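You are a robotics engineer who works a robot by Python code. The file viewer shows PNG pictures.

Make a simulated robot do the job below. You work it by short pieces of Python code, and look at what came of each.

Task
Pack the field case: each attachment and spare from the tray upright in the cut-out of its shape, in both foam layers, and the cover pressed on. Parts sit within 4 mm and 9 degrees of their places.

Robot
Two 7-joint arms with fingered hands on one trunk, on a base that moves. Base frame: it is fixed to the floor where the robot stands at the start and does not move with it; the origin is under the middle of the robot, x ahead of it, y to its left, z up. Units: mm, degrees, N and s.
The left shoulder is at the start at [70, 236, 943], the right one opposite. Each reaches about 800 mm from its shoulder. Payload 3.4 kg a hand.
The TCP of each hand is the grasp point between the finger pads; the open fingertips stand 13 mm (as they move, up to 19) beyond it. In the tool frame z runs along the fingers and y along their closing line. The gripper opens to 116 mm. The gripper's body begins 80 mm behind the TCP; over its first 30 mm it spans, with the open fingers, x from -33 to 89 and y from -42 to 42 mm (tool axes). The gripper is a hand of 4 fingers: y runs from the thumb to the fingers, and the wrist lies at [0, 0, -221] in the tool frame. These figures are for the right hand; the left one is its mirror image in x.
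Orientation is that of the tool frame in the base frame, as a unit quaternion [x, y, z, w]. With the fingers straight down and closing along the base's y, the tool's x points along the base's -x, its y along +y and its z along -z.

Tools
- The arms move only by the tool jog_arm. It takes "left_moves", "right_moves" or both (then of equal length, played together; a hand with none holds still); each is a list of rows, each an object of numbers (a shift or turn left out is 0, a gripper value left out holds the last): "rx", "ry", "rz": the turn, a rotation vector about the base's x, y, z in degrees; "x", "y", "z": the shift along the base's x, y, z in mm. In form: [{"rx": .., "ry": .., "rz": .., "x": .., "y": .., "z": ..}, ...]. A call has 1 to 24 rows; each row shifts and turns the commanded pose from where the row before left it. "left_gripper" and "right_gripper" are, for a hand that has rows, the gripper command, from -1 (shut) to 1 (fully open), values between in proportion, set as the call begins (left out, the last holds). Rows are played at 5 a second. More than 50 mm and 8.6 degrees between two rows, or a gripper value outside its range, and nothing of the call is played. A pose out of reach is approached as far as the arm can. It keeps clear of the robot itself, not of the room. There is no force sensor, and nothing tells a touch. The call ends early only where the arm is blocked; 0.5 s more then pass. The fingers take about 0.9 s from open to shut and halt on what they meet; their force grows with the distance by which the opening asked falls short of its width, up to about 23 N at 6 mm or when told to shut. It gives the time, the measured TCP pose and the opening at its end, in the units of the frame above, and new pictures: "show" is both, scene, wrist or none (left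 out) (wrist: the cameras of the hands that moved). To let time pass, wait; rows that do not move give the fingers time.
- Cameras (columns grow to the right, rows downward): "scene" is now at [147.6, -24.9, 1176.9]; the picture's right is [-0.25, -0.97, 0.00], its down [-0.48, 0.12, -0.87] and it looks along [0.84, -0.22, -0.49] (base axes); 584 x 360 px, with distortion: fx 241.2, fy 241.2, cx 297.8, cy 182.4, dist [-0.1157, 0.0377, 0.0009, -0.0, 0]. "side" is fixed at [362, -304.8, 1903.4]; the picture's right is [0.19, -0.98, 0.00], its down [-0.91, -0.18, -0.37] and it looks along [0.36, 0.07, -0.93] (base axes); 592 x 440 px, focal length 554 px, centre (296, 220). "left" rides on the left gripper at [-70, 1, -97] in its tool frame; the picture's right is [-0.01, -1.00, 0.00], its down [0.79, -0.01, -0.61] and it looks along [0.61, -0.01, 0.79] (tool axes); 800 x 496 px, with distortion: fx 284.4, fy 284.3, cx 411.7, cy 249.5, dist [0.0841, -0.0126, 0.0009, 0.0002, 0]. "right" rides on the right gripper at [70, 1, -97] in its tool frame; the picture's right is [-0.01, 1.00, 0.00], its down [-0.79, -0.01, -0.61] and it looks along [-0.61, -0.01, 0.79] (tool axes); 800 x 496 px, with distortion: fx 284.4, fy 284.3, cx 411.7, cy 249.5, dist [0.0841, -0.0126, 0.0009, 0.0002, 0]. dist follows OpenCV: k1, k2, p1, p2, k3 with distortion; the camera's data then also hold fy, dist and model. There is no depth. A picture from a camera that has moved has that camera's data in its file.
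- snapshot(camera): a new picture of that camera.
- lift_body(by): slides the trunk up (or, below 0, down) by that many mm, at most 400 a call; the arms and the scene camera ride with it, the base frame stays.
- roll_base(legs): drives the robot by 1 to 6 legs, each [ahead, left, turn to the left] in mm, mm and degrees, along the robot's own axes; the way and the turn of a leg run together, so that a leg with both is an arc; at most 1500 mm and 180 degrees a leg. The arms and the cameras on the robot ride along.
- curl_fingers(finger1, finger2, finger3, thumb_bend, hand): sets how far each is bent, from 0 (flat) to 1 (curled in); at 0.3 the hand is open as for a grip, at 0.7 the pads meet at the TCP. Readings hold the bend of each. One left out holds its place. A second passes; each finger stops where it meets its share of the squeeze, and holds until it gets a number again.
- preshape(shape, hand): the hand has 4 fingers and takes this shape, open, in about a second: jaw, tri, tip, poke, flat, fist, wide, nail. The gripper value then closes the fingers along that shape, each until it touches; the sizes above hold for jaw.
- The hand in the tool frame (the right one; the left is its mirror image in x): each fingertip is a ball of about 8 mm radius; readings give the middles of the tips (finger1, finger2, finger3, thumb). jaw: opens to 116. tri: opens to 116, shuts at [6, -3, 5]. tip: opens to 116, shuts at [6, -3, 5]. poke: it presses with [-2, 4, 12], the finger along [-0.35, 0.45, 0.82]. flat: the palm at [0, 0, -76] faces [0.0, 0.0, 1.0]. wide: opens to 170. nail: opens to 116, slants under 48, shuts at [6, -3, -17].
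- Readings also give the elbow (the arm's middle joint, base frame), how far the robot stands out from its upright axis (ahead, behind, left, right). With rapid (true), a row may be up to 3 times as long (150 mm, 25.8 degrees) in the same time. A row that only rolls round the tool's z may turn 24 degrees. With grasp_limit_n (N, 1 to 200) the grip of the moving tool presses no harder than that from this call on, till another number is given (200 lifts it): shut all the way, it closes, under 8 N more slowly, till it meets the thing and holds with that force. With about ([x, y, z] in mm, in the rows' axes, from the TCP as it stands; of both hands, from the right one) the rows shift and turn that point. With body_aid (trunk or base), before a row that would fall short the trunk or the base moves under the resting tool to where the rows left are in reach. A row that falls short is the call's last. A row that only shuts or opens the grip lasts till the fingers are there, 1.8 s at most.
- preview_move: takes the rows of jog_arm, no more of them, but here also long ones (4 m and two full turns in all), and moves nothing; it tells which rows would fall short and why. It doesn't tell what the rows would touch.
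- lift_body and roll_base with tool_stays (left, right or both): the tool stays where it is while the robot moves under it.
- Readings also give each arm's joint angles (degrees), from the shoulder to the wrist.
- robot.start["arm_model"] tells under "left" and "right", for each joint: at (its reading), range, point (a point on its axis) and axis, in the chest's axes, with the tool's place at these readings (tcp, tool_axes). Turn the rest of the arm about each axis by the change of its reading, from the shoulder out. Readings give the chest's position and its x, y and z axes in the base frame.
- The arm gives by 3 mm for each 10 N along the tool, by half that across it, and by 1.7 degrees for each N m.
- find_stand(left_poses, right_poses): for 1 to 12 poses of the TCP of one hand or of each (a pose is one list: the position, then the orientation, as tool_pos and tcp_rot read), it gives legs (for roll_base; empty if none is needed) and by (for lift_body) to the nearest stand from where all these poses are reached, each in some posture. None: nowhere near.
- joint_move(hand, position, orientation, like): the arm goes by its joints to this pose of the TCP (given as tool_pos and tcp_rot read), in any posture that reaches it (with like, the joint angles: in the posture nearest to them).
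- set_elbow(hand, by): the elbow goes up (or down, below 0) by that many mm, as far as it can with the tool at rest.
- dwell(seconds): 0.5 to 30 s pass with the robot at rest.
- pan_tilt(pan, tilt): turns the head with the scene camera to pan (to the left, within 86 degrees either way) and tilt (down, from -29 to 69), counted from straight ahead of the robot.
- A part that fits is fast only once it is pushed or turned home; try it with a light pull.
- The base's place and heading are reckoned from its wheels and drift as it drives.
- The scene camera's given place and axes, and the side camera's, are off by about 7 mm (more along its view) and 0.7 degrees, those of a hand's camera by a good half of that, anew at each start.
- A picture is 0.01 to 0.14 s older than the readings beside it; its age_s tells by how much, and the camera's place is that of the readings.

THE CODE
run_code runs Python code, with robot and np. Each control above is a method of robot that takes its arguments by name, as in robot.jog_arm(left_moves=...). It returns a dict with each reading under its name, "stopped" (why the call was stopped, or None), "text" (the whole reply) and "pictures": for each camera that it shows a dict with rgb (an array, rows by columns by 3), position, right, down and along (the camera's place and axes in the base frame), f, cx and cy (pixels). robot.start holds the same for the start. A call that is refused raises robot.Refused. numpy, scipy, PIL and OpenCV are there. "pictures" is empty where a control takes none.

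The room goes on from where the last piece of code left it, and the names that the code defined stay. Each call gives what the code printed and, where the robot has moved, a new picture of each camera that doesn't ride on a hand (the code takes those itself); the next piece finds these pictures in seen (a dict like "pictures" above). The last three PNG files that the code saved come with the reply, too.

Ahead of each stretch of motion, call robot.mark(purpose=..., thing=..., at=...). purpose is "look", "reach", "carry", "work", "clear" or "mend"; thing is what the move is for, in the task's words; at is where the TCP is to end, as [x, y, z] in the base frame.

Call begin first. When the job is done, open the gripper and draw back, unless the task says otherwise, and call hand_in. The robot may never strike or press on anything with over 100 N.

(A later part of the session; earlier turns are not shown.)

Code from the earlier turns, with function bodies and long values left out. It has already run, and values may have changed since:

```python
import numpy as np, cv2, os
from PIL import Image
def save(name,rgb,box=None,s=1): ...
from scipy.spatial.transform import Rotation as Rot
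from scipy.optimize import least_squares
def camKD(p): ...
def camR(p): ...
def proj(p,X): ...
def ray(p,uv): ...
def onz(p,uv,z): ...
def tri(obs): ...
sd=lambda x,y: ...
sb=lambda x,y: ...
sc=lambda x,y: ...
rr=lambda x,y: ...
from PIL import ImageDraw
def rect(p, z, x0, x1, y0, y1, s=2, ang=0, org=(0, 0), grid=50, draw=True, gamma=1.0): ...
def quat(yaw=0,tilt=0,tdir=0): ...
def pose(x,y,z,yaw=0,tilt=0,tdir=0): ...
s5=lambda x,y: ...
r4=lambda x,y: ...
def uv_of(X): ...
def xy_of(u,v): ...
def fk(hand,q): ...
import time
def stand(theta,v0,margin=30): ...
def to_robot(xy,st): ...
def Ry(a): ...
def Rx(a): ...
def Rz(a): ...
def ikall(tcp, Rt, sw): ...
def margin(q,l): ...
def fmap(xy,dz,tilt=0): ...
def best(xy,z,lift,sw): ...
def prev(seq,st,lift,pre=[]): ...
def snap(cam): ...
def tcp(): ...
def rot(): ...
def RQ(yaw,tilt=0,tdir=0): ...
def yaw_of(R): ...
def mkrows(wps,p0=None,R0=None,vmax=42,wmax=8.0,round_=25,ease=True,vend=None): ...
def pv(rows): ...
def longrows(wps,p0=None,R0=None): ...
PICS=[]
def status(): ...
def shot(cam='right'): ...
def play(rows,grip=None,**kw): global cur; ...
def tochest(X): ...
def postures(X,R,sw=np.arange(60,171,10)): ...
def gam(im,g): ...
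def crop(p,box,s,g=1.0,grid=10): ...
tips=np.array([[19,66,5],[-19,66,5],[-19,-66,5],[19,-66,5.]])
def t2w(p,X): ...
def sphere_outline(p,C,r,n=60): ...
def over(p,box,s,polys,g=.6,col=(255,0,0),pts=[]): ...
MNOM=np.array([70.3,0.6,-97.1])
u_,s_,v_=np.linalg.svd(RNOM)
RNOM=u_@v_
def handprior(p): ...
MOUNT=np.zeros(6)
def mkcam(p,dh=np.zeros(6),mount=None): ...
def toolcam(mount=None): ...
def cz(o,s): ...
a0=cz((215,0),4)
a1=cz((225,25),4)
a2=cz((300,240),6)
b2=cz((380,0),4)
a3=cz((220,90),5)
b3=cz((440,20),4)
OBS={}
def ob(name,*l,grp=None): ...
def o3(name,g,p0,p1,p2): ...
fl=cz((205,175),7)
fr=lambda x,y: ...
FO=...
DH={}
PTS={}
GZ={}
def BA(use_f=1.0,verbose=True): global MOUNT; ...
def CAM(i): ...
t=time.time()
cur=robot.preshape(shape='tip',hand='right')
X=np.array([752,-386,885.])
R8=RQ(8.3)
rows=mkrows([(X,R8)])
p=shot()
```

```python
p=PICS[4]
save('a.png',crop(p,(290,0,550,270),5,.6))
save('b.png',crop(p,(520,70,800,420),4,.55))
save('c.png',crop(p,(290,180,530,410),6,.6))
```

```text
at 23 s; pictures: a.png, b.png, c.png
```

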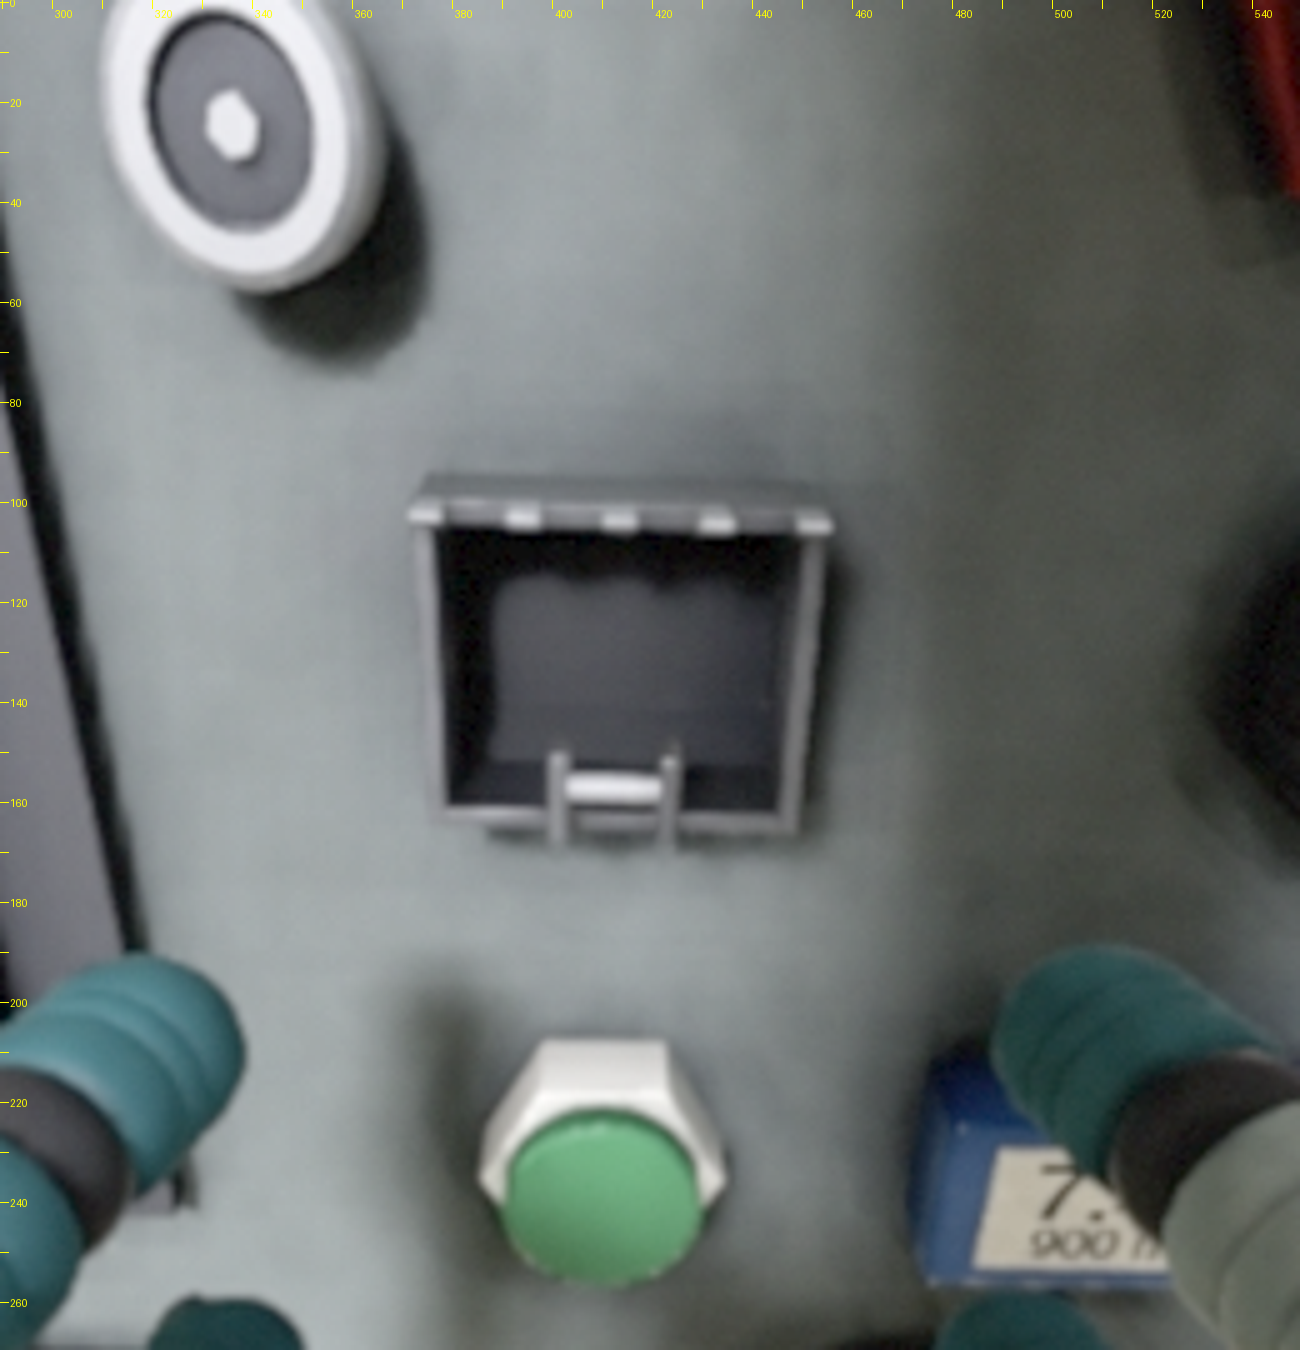

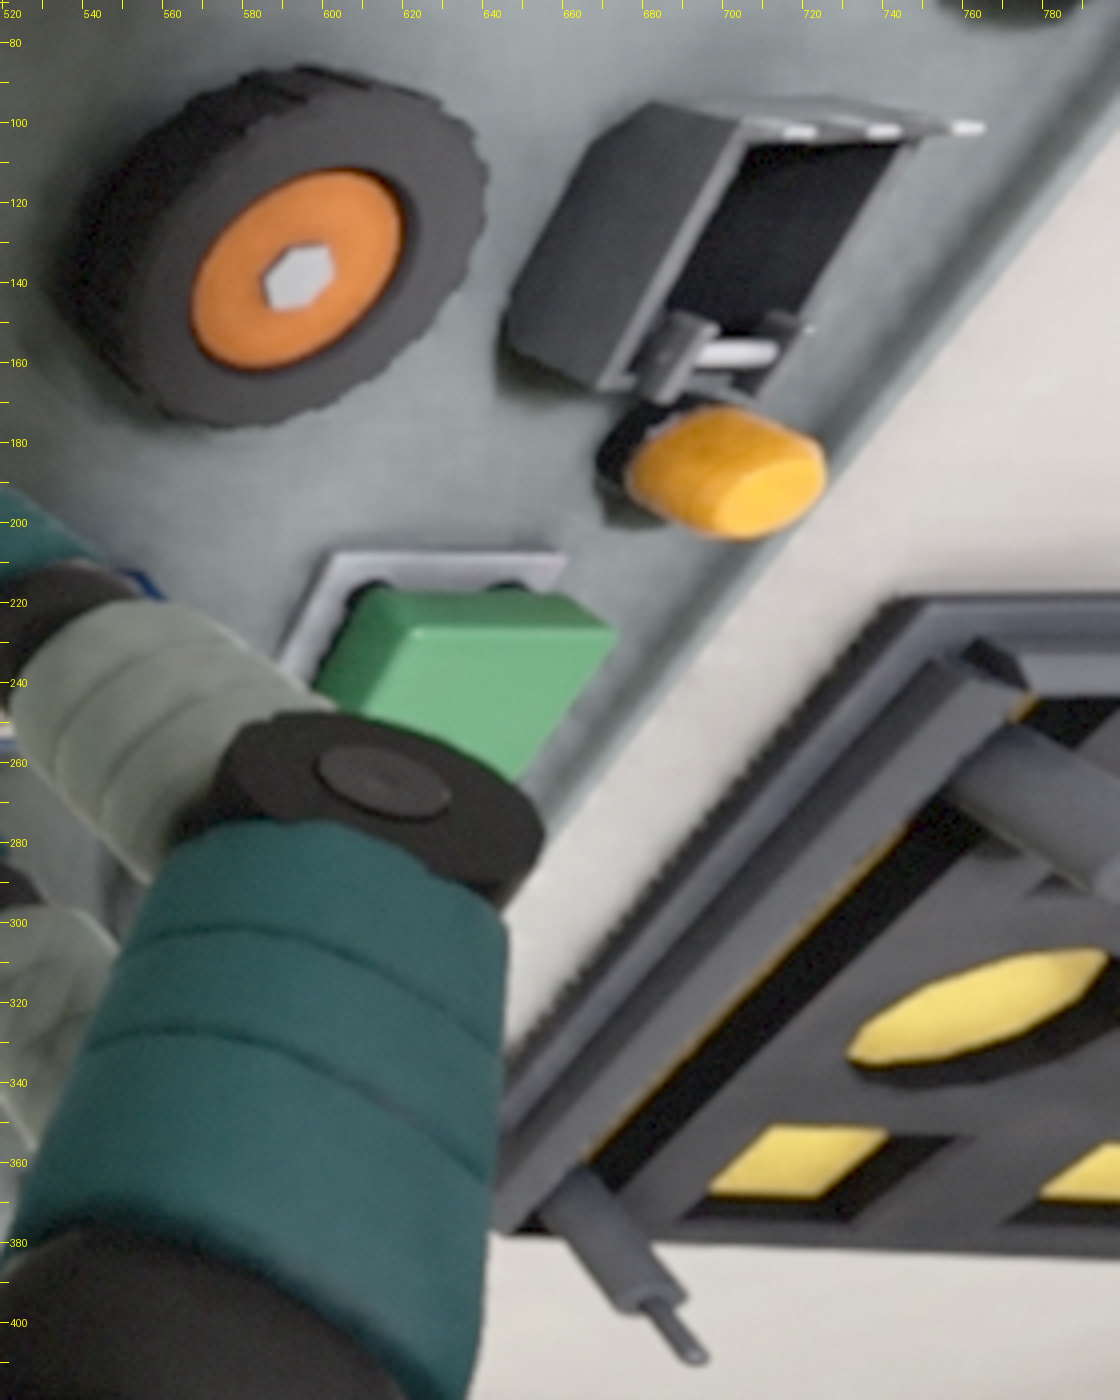

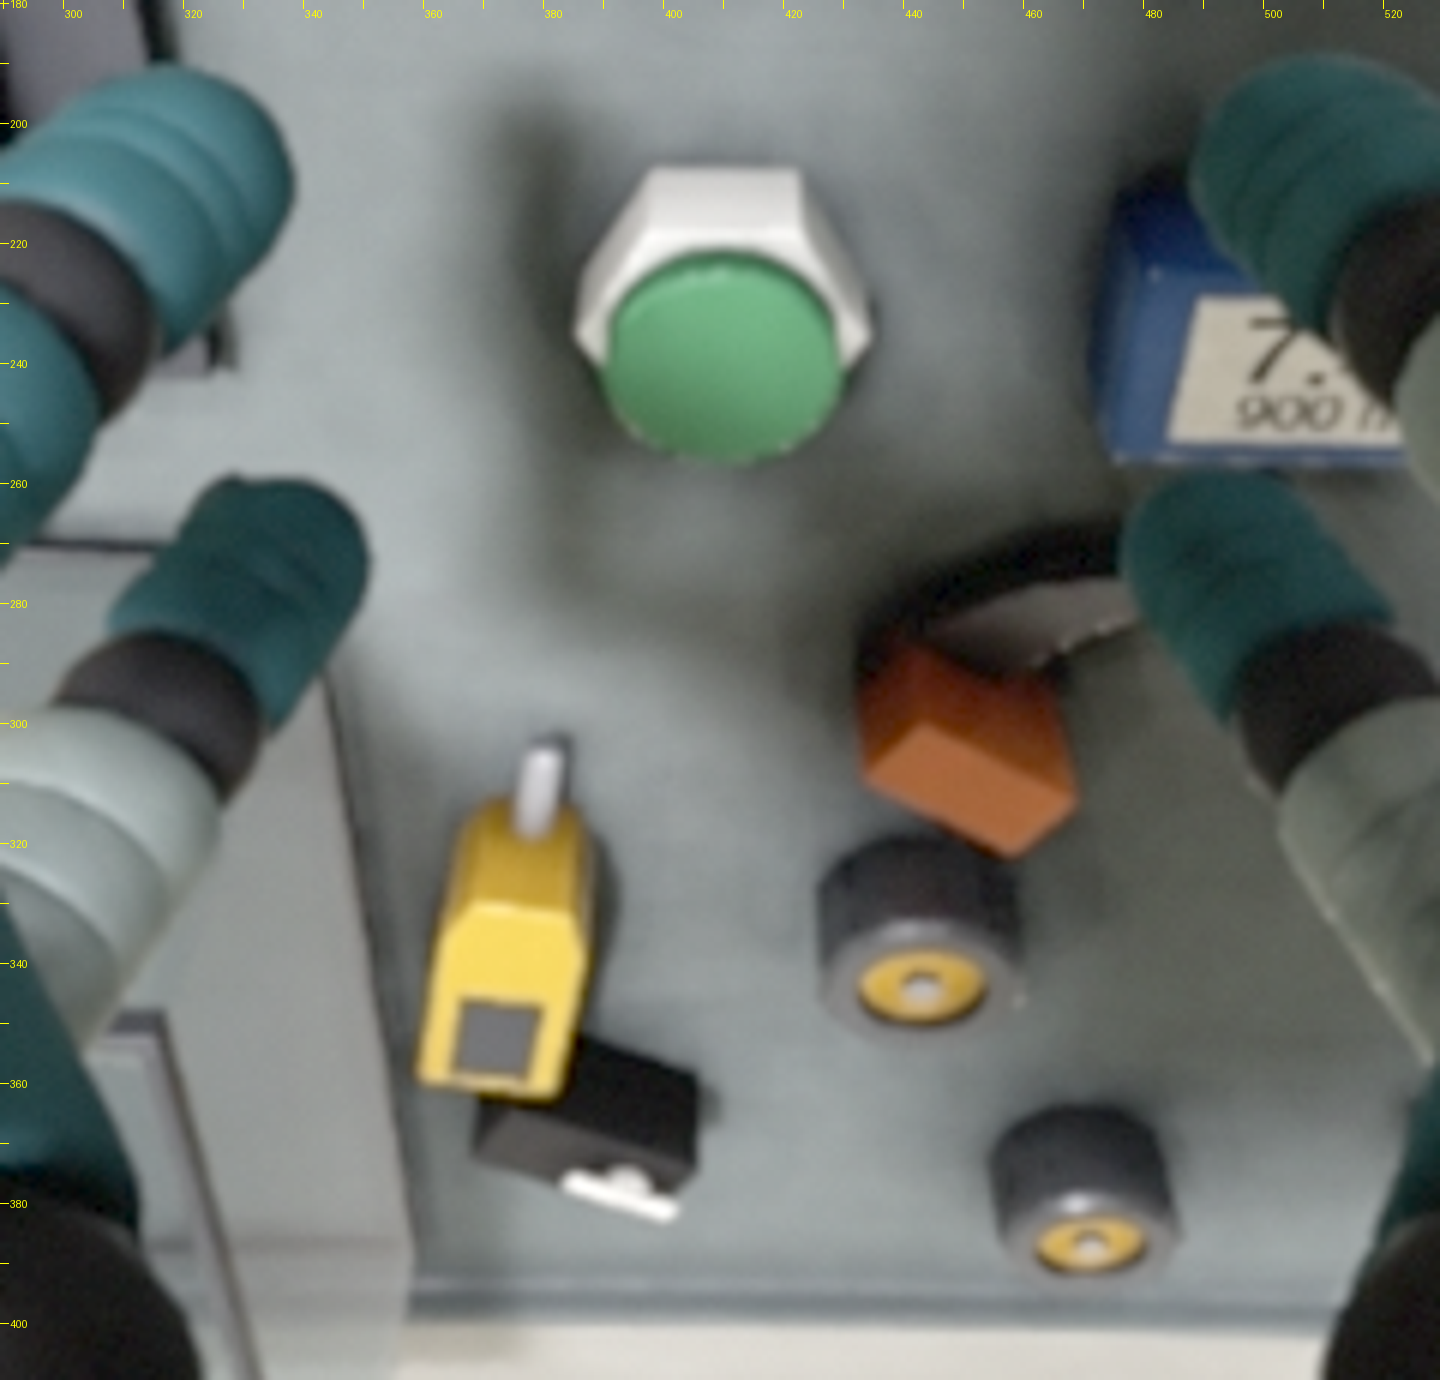

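```python
a4=cz((290,0),5);b4=cz((520,70),4);c4=cz((290,180),6);f2=cz((0,0),2)
ob('lab1',(4,c4(1168,440)));ob('lab2',(4,c4(1199,298)))
ob('g2',(4,b4(413,632)));ob('g3',(4,b4(618,632)));ob('gp2',(4,b4(333,554)))
ob('pinFR',(4,b4(697,1357)))
ob('wheelB',(2,b2(1125,423)),(4,b4(299,276)))
ob('nut',(3,b3(975,439)),(4,a4(232,125)))
ob('swB',(3,a3(577,630)),(4,c4(922,989)))
ob('swA',(2,f2(440,83)),(4,c4(1091,1246)))
ob('hexg',(3,a3(1366,449)),(4,c4(723,358)))
ob('or1',(3,a3(912,574)),(4,c4(863,779)),grp='hook');ob('or2',(3,a3(982,617)),(4,c4(928,724)),grp='hook');ob('or3',(3,a3(886,738)),(4,c4(1078,801)),grp='hook');ob('or4',(3,a3(819,692)),(4,c4(1014,857)),grp='hook')
ob('pr1',(3,a3(503,156)),(4,c4(459,997)),grp='probe');ob('pr2',(3,a3(503,263)),(4,c4(543,1003)),grp='probe');ob('pr3',(3,a3(337,224)),(4,c4(531,1078)),grp='probe');ob('pr4',(3,a3(330,116)),(4,c4(450,1073)),grp='probe')
ob('wb1',(3,b3(565,540)),(4,a4(433,818)),grp='wbtop')
ob('beacon',(3,a3(1381,1192)),(4,b4(768,497)))
ob('sb1',(2,b2(905,700)),(4,b4(600,386)),grp='sbtop')
ob('tooth',(3,b3(765,551)),(4,a4(425,516)))
BA(use_f=0.02)
BA(use_f=1)
for n,v in PTS.items(): print(n,v.round(1),end='; ')
c=toolcam()
p=PICS[4]; tp=np.array([[19,40,5],[-19,40,5],[-19,-40,5],[19,-40,5.]])
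save('a.png',over(p,(270,170,560,310),5,[sphere_outline(c,t,8) for t in tp],.7))
```

```text
mount [ 8.04 -0.03 -0.51  0.07 -0.21 -0.1 ] +- [0.69 0.7  3.65 0.12 0.1  0.11] rad 8.01709433695541
{'base': np.float64(801.5), 'batt': np.float64(819.8), 'floor': np.float64(806.7), 'gplate': np.float64(803.9), 'gsq': np.float64(823.4), 'hook': np.float64(823.8), 'lbtop': np.float64(823.9), 'pin': np.float64(851.1), 'probe': np.float64(822.4), 'sbtop': np.float64(823.4), 'top': np.float64(813.0), 'wbtop': np.float64(823.0)}
0 dh [-0.17 -0.3  -0.32 -0.01  0.01 -0.  ] rms 0.21 []
1 dh [ 0.17  0.43  0.7   0.09 -0.01 -0.02] rms 0.21 []
2 dh [ 0.18 -0.26 -0.21 -0.08 -0.   -0.01] rms 0.38 [('g3', [-1.5, -0.9])]
3 dh [-0.12  0.1   0.49  0.03  0.03 -0.  ] rms 0.33 []
4 dh [-0.06  0.04 -0.58 -0.03  0.    0.04] rms 0.27 []
finger res [-0.87  0.1   1.19  1.79  2.28  2.61  2.35  0.77  1.45  2.43  2.94  2.98  2.63 -0.39  0.33  1.05  1.54  1.68  1.64  1.22  1.84  2.15  2.62  2.66  2.3   1.48]
mount [ 9.   -0.75 -5.52  0.   -0.25 -0.01] +- [0.33 0.39 0.54 0.11 0.1  0.09] rad 7.574516809039545
{'base': np.float64(806.6), 'batt': np.float64(824.4), 'floor': np.float64(812.1), 'gplate': np.float64(808.5), 'gsq': np.float64(828.0), 'hook': np.float64(828.3), 'lbtop': np.float64(828.4), 'pin': np.float64(856.4), 'probe': np.float64(827.0), 'sbtop': np.float64(828.0), 'top': np.float64(818.3), 'wbtop': np.float64(827.4)}
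0 dh [ 0.02 -0.25 -0.23 -0.01  0.   -0.01] rms 0.21 []
1 dh [ 0.17  0.54  0.73  0.09 -0.02 -0.01] rms 0.21 []
2 dh [-0.01 -0.14 -0.23 -0.09 -0.    0.  ] rms 0.38 [('g3', [-1.5, -0.9])]
3 dh [-0.48 -0.21  0.46  0.02  0.04  0.01] rms 0.33 []
4 dh [ 0.27  0.1  -0.67 -0.04  0.    0.03] rms 0.28 []
finger res [-0.29 -0.32 -0.16 -0.21 -0.19  0.01 -0.02  0.28 -0.07  0.09  0.1   0.01  0.   -0.18 -0.33 -0.23 -0.12 -0.12 -0.03 -0.02  0.68  0.34  0.35  0.2   0.06 -0.11]
LnR [875.8 -17.2 818.3]; LfR [867.5  44.2 818.3]; LfLf [902.7  48.7 812. ]; HfL [842.7  35.8 818.3]; HfR [812.1  31.3 818.3]; HfRf [815.8  31.5 812.1]; PfL [781.   36.1 818.3]; PfR [755.3  32.8 818.3]; PfRf [759.1  32.9 812.1]; SnL [839.3  76.8 818.3]; SnR [804.8  72.5 818.3]; SfR [801.   97.9 818.3]; SfRf [805.1  97.6 812.1]; TnR [750.9  55.3 818.3]; TnL [779.9  68.7 818.3]; TfR [744.8 100.1 818.3]; WnL [805.3 -99.2 818.3]; WfL [798.2 -53.7 818.3]; WfR [762.4 -58.9 818.3]; WfRf [766.6 -59.2 812. ]; QnR [882.  -86.8 818.3]; QfR [876.3 -45.5 818.3]; QfLf [917.  -41.1 812.1]; baseFR [ 946.3 -123.8  806.6]; baseNR [ 755.  -149.5  806.6]; pinNL [745.4 123.8 856.4]; pinFL [883.2 142.8 856.4]; pinFR [ 917.4 -110.   856.4]; pinNR [ 779.8 -128.5  856.4]; lab1 [ 794.3 -327.2  824.3]; lab2 [ 773.8 -329.6  824.3]; lab3 [ 768.5 -285.2  824.4]; lab4 [ 789.4 -282.9  824.4]; g1 [ 789.2 -244.   828. ]; g2 [ 759.9 -247.9  828. ]; g3 [ 755.6 -217.7  828.1]; g4 [ 785.3 -214.   828. ]; gp1 [ 794.  -247.3  808.5]; gp2 [ 756.6 -252.1  808.5]; lb1 [ 873.7 -238.9  828.4]; lb2 [ 820.9 -261.6  828.4]; hooktip [ 825.2 -309.3  809.4]; wheelB [ 710.  -292.9  825.3]; nut [ 679.9 -429.3  823.9]; swB [ 908.1 -334.1  823.7]; swA [ 980.2 -288.   823.7]; hexg [ 789.4 -382.2  824.1]; or1 [ 854.9 -354.1  828.3]; or2 [ 842.8 -347.6  828.2]; or3 [ 855.6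 -322.9  828.3]; or4 [ 867.9 -329.8  828.3]; pr1 [ 914.3 -406.9  827. ]; pr2 [ 915.1 -393.4  827. ]; pr3 [ 936.4 -394.7  826.9]; pr4 [ 935.4 -408.   827. ]; wb1 [ 737.1 -408.3  827.4]; beacon [ 732.7 -211.2  825.7]; sb1 [ 719.1 -247.3  828. ]; tooth [ 706.  -410.7  830.6];
at 23 s; pictures: a.png
```

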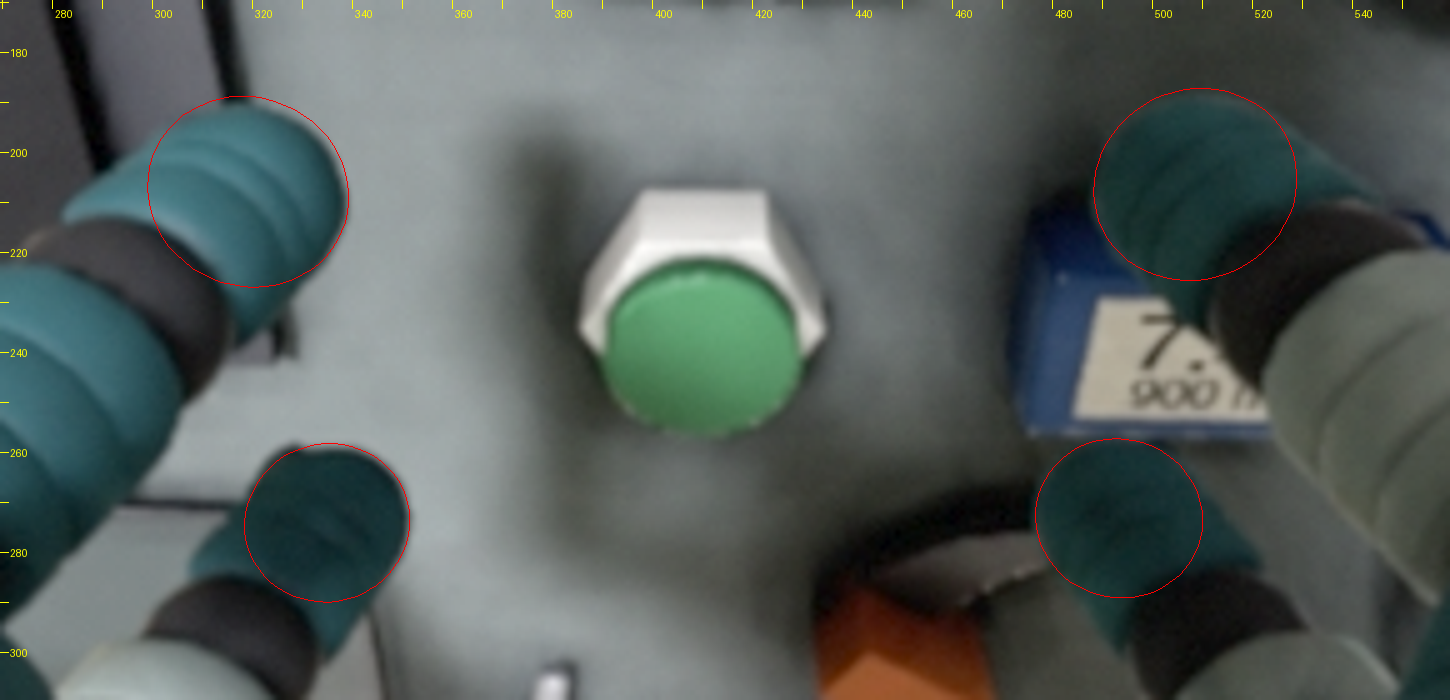

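```python
pins=np.array([PTS[k] for k in ('pinNL','pinFL','pinFR','pinNR')]); CC=pins.mean(0)[:2]
dv=(pins[0]+pins[1]-pins[2]-pins[3])[:2]; CA=np.degrees(np.arctan2(-dv[0],dv[1])); print(CC,CA)
def c2w(u,v): return CC+Rz(CA)[:2,:2]@np.array([u,v])
def w2c(X): return (np.asarray(X)[...,:2]-CC)@Rz(CA)[:2,:2]
for n in PTS:
    if OBS[n]['g'] in ('top','floor','pin','base'): print(n,w2c(PTS[n]).round(1),end='; ')
ZT=GZ['top'];ZF=GZ['floor']
save('a.png',rect(CAM(0),ZT,-90,90,-45,140,7,CA,CC,10,gamma=.5))
save('b.png',rect(CAM(1),ZT,-100,100,-150,40,7,CA,CC,10,gamma=.5))
```

```text
[831.43   7.04] 7.729743187666083
LnR [ 40.7 -30. ]; LfR [40.7 31.9]; LfLf [76.2 31.7]; HfL [15.1 27. ]; HfR [-15.9  26.6]; HfRf [-12.2  26.3]; PfL [-46.   35.6]; PfR [-72.   35.8]; PfRf [-68.2  35.4]; SnL [17.2 68.1]; SnR [-17.6  68.5]; SfR [-17.9  94.2]; SfRf [-13.9  93.3]; TnR [-73.4  58.7]; TnL [-42.7  68. ]; TfR [-73.3 103.8]; WnL [ -40.2 -101.8]; WfL [-41.1 -55.7]; WfR [-77.3 -56. ]; WfRf [-73.2 -56.9]; QnR [ 37.5 -99.8]; QfR [ 37.4 -58.1]; QfLf [ 78.3 -59.2]; baseFR [  96.2 -145.1]; baseNR [ -96.8 -144.8]; pinNL [-69.6 127.3]; pinFL [ 69.6 127.6]; pinFR [  69.4 -127.5]; pinNR [ -69.4 -127.4];
at 23 s; pictures: a.png, b.png
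```

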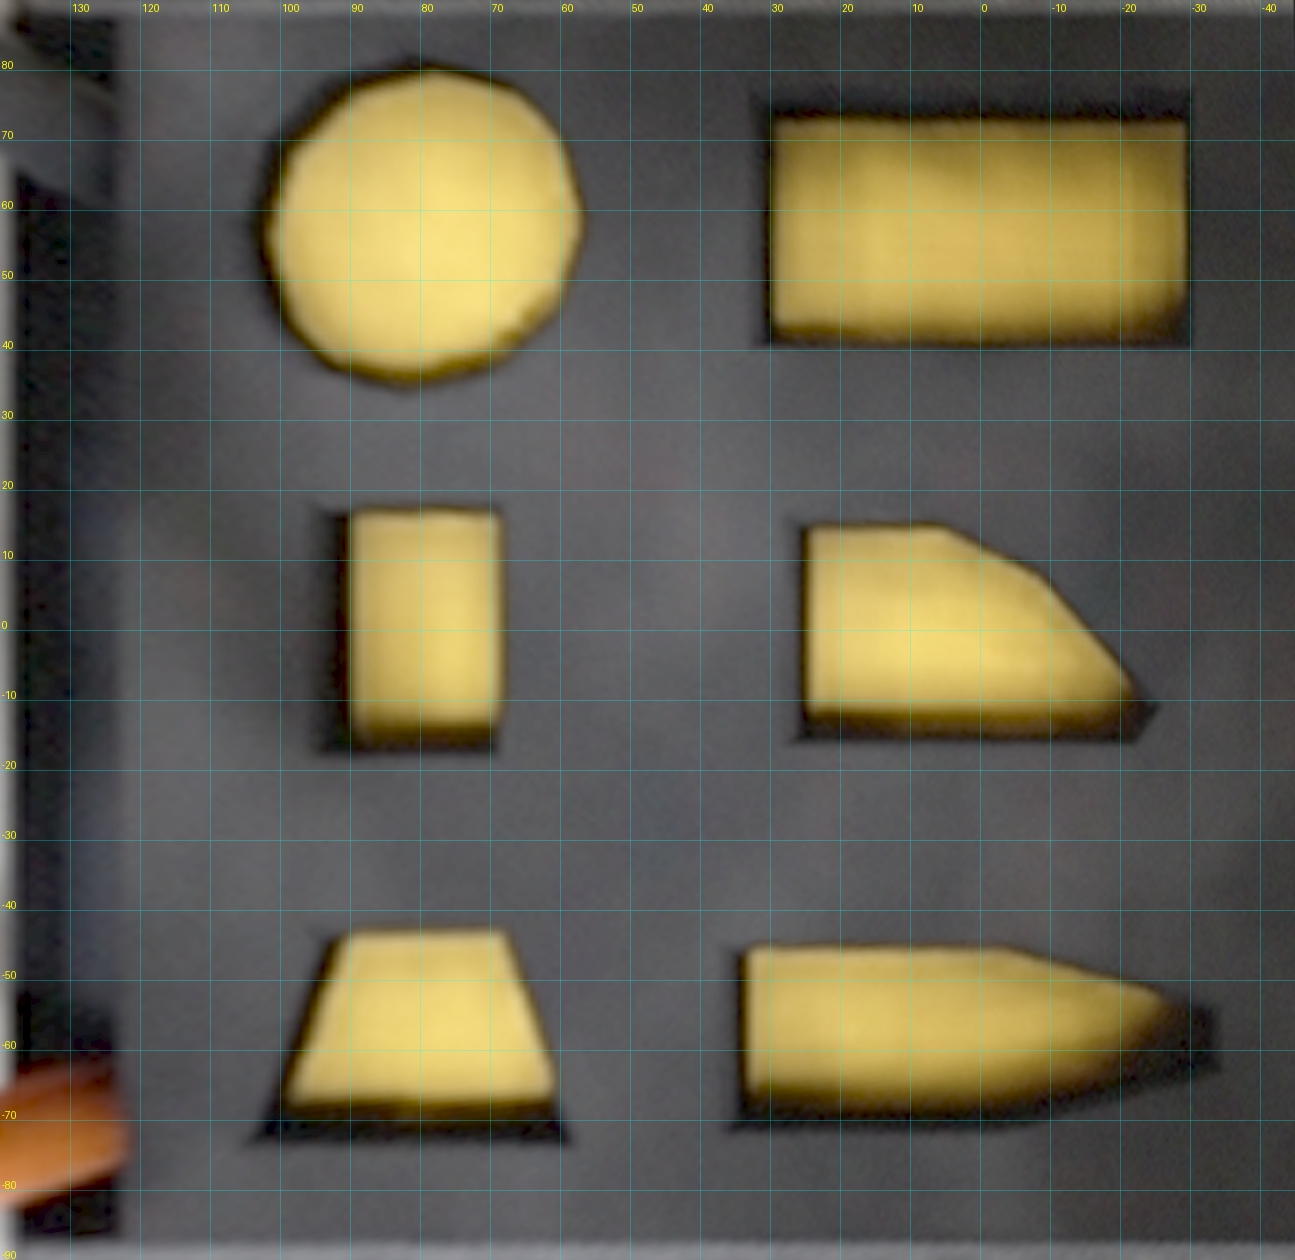

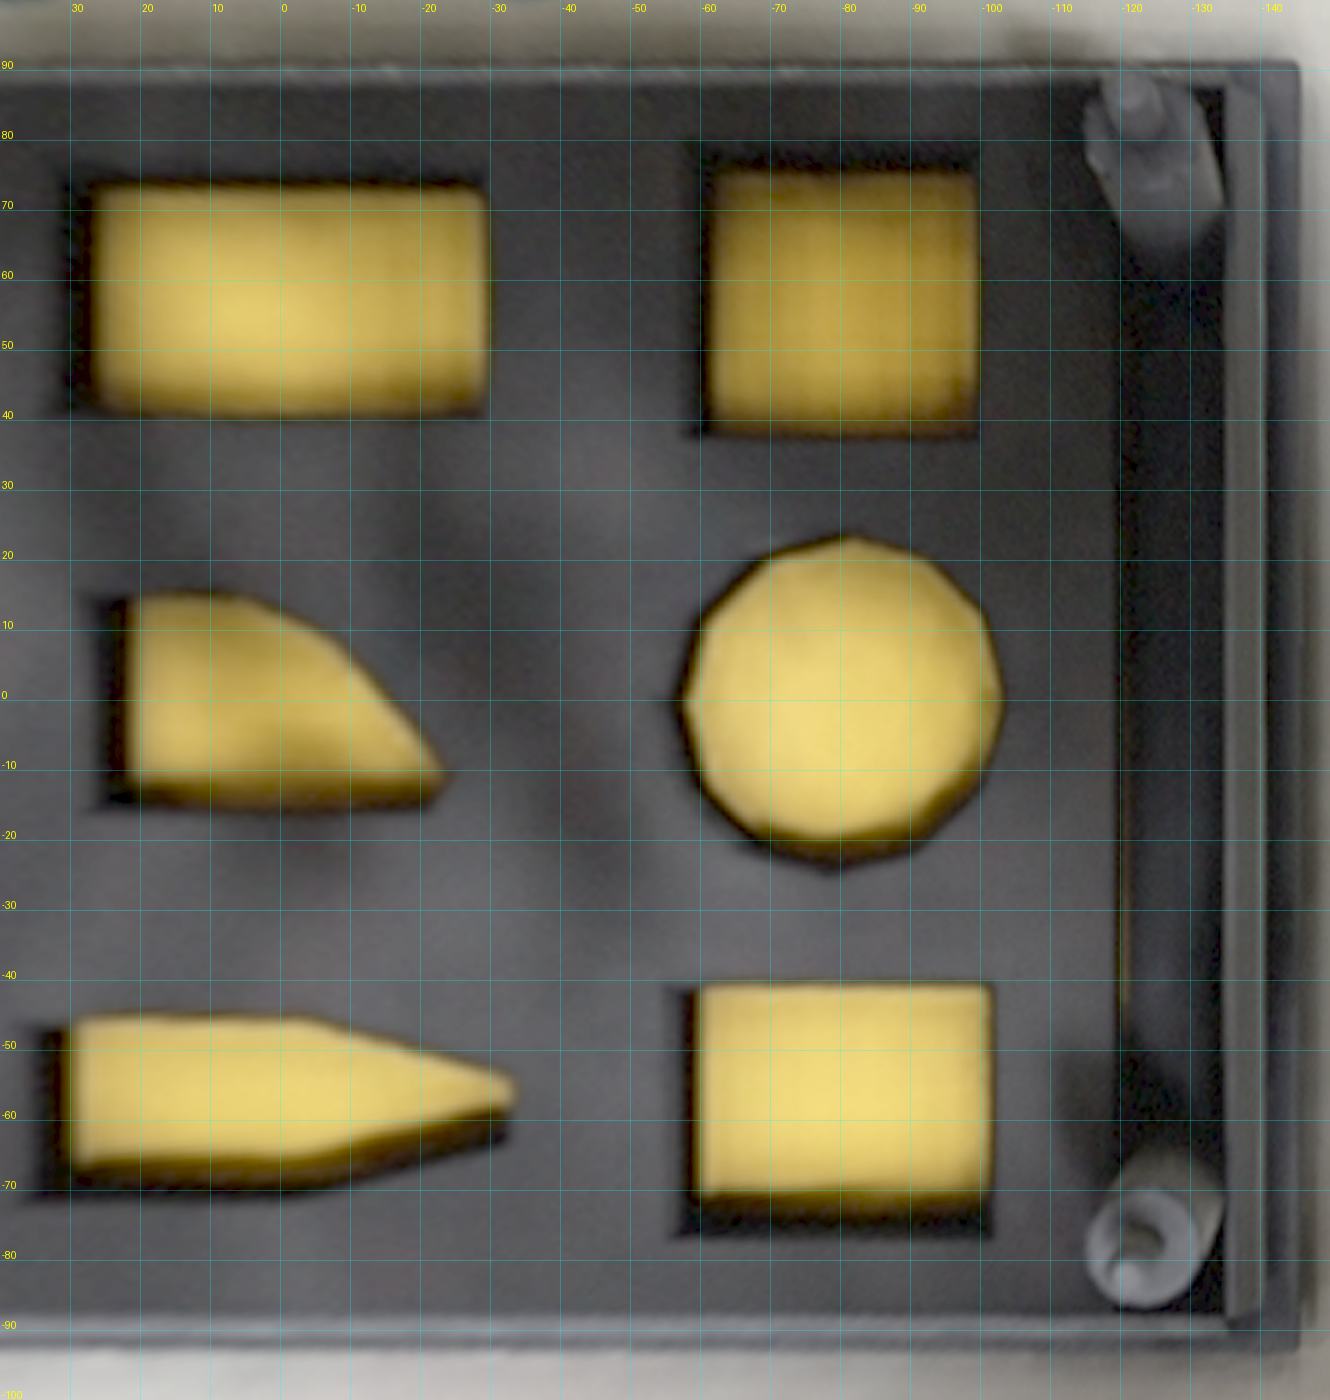

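```python
print('hex near edge top',onz(CAM(4),np.array([c4(646,236),c4(803,236)]),818),[onz(CAM(4),np.array([c4(650,168),c4(800,168)]),z)[0] for z in (803,805,807)])
save('a.png',rect(CAM(4),827.5,-235,-20,-480,-180,5,CA,CC,10,gamma=.55))
save('b.png',rect(CAM(3),826,-230,120,-470,-170,3.6,CA,CC,20,gamma=.55))
save('c.png',rect(CAM(2),826,-240,150,-340,-160,3.6,CA,CC,20,gamma=.55))
```

```text
hex near edge top [[ 777.8  -392.62  818.  ]
 [ 775.39 -374.68  818.  ]] [array([ 777.27, -392.76,  803.  ]), array([ 776.16, -392.8 ,  805.  ]), array([ 775.05, -392.85,  807.  ])]
at 23 s; pictures: a.png, b.png, c.png
```

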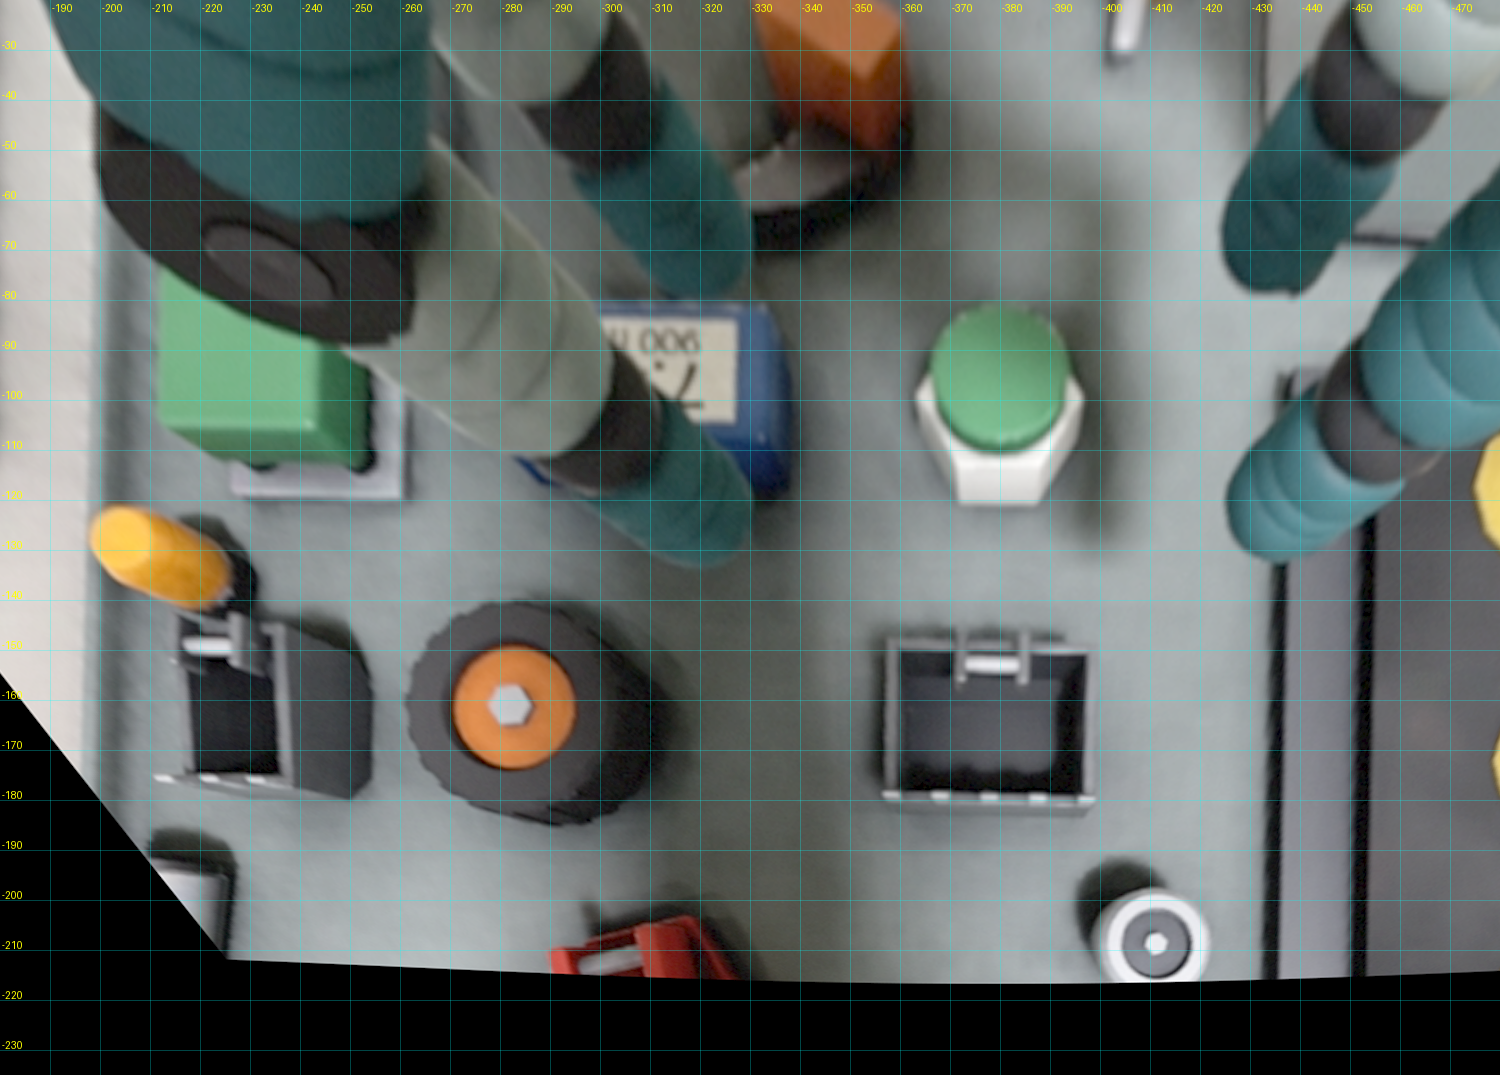

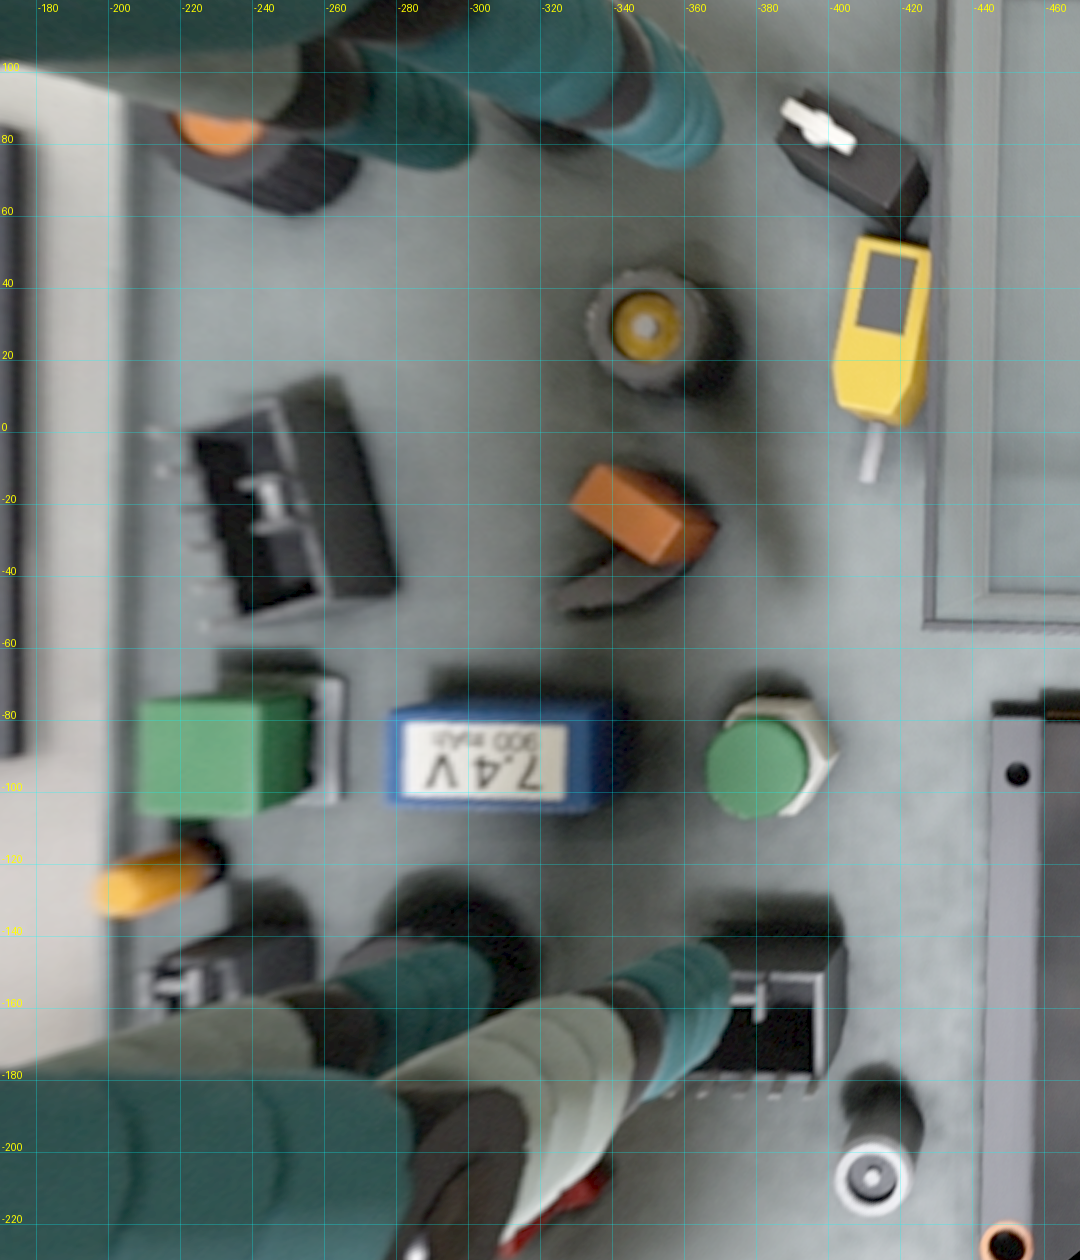

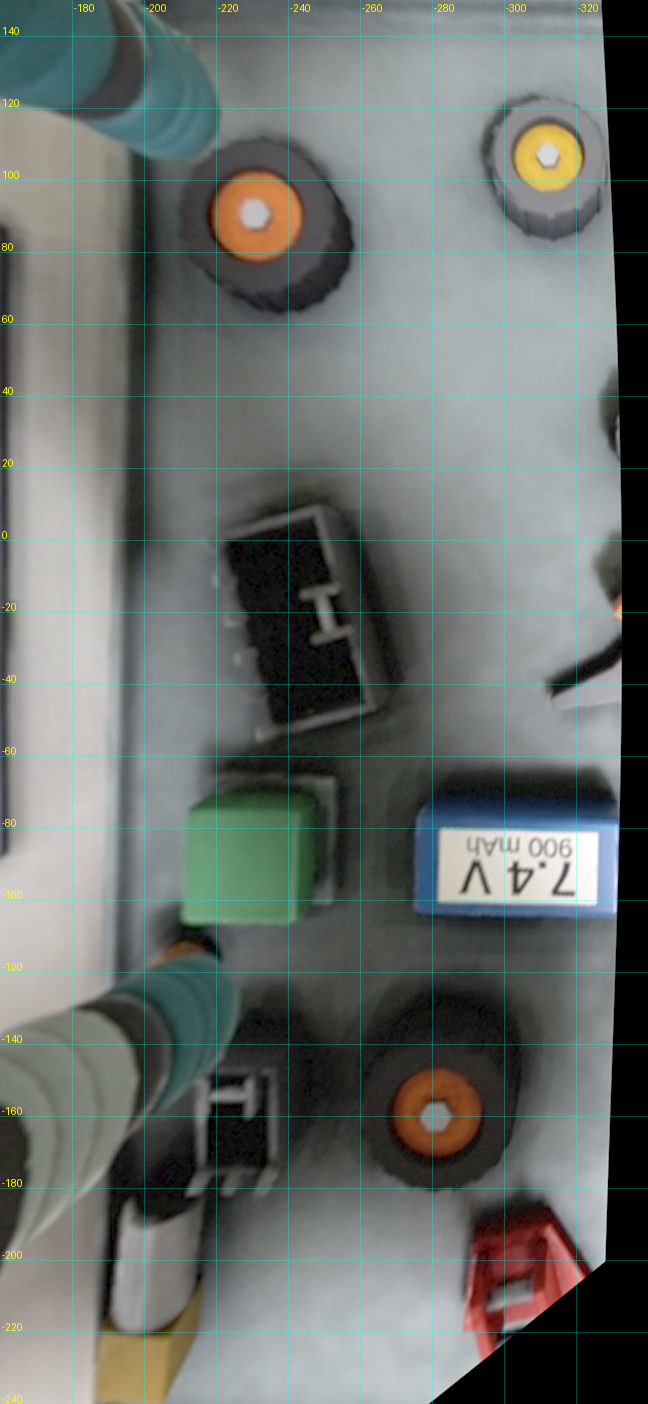

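```python
c=toolcam()
def onx(c,uv,x): 
    d=ray(c,uv); t=(x-c['position'][0])/d[...,0]; return c['position']+d*t[...,None]
def fingerplane(p,x,s=6):
    yy=np.arange(-110,110,1/s);zz=np.arange(-90,25,1/s);Yg,Zg=np.meshgrid(yy,zz)
    uv=proj(c,np.stack([np.full_like(Yg,x),Yg,Zg],-1)).astype(np.float32)
    I=Image.fromarray(cv2.remap(gam(p['rgb'],.6),uv[...,0],uv[...,1],cv2.INTER_CUBIC)); d=ImageDraw.Draw(I,'RGBA')
    for g in range(-110,110,10): d.line([((g+110)*s,0),((g+110)*s,I.height)],fill=(255,255,0,60)); d.text(((g+110)*s+2,2),str(g),fill=(255,255,0,255))
    for g in range(-90,25,10): d.line([(0,(g+90)*s),(I.width,(g+90)*s)],fill=(255,255,0,60)); d.text((2,(g+90)*s),str(g),fill=(255,255,0,255))
    return np.array(I)
save('a.png',np.vstack([fingerplane(PICS[4],-19),fingerplane(PICS[4],19)]))
# small bucket's side plate
def onv(cam,uv,v):
    d=ray(cam,uv); n=np.r_[Rz(CA)[:2,1],0]; t=(v-(cam['position']-np.r_[CC,0])@n)/(d@n); X=cam['position']+d*t[...,None]; return np.c_[w2c(X),X[...,2]]
print(w2c(PTS['sb1']))
print(onv(CAM(4),np.array([b4(*a) for a in [(598,388),(742,120),(655,102),(590,150),(505,320),(510,347)]]),w2c(PTS['sb1'])[1]))
```

```text
[-145.53 -236.94]
[[-145.22 -236.94  827.93]
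 [-177.23 -236.94  825.66]
 [-177.04 -236.94  811.99]
 [-170.33 -236.94  805.75]
 [-147.62 -236.94  806.63]
 [-144.76 -236.94  810.12]]
at 23 s; pictures: a.png
```

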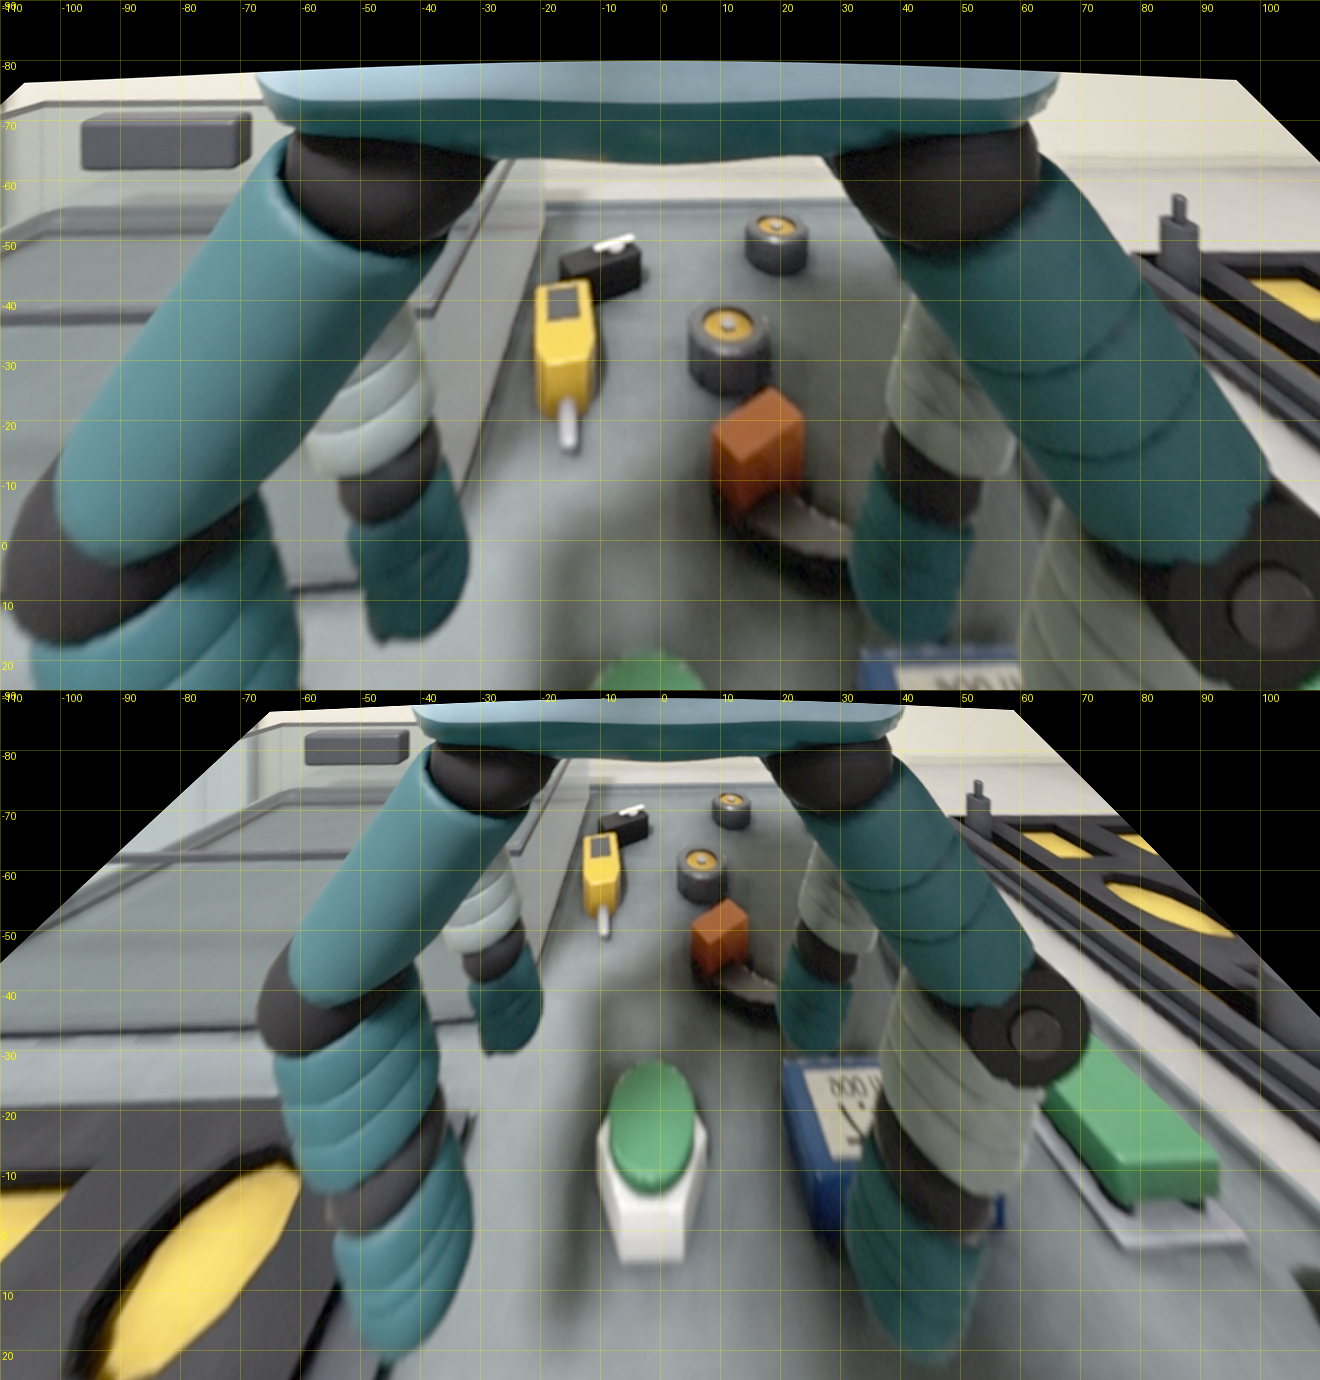

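```python
ZTRAY=805.
def gv(gap): return float(np.clip(gap/58-1,-1,1))
def W(u,v,z): return np.r_[c2w(u,v),z]
def RC(a): return RQ(CA+a)
def hand_at(u,v,zball,a,px=0.):
    """TCP such that the tool point (px,0,5) is at case coords (u,v,zball); a: hand yaw relative to the case"""
    R=RC(a); return W(u,v,zball)-R.apply([px,0,5]),R
def view(i,z,uc,vc,half=40,s=8,polys=[],circ=[],g=.55,grid=10,cam=None):
    cam=cam or CAM(i)
    hu,hv=(half,half) if np.isscalar(half) else half
    I=Image.fromarray(rect(cam,z,uc-hu,uc+hu,vc-hv,vc+hv,s,CA,CC,grid,gamma=g)); d=ImageDraw.Draw(I)
    f=lambda q:[((vc+hv-b)*s,(uc+hu-a)*s) for a,b in q]
    def toplane(q,zq):  # polygon at another height as it appears on this plane
        X=np.array([W(a,b,zq) for a,b in q]); C=cam['position']; return w2c(C+(X-C)*((z-C[2])/(zq-C[2])))
    for pl_ in polys:
        q,zq,col=pl_ if isinstance(pl_,tuple) else (pl_,z,(255,0,0))
        q=toplane(q,zq); d.line(f(list(q)+[q[0]]),fill=col,width=1)
    return np.array(I)
def box(u,v,du,dv,a=0): return np.array([u,v])+np.array([[du,dv],[du,-dv],[-du,-dv],[-du,dv]])/2@Rz(a)[:2,:2].T
def circle(u,v,r,n=36,a0=0): t=np.radians(a0)+np.arange(n)*2*np.pi/n; return np.c_[u+r*np.cos(t),v+r*np.sin(t)]
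def resync():
    p=PICS[-1]; t,R=handprior(p); cur['right_tool_pos']=[float(a) for a in t]; cur['right_tcp_rot']=[float(a) for a in R.as_quat()]
def go(wps,grip=None,check=True,kw={},**k):
    rows=mkrows(wps,**k)
    if check:
        t=pv(rows[:24]) if len(rows)<=24 else pv(longrows(wps))
        if 'every row' not in t: raise RuntimeError(t)
    play(rows,grip,**kw)
def look(): p=shot(); resync(); return len(PICS)-1
X,R=hand_at(-163.7,-378,852,89.5)
robot.mark(purpose='reach',thing='wide bucket',at=[float(a) for a in hand_at(-163.7,-378,820.5,89.5)[0]])
go([(X,R)],grip=gv(40)); i=look()
save('a.png',np.hstack([gam(PICS[i]['rgb'],.7)[:480,150:680],view(i,827,-163.7,-378,40,6,[box(-163.7,-378,32,41,-.5)])]))
```

```text
t 26.3 tcp [719.1, -388.1, 853.8] yaw 97.0 tilt 0.4 gap 41.3 q [-55.0, 3.8, 82.8, 112.7, -123.6, 99.3, 6.0] elb [419.0, -436.3, 1044.8] chest z 1202.5 stopped None {}
pic 5 right
at 26 s; pictures: scene, side, a.png
```

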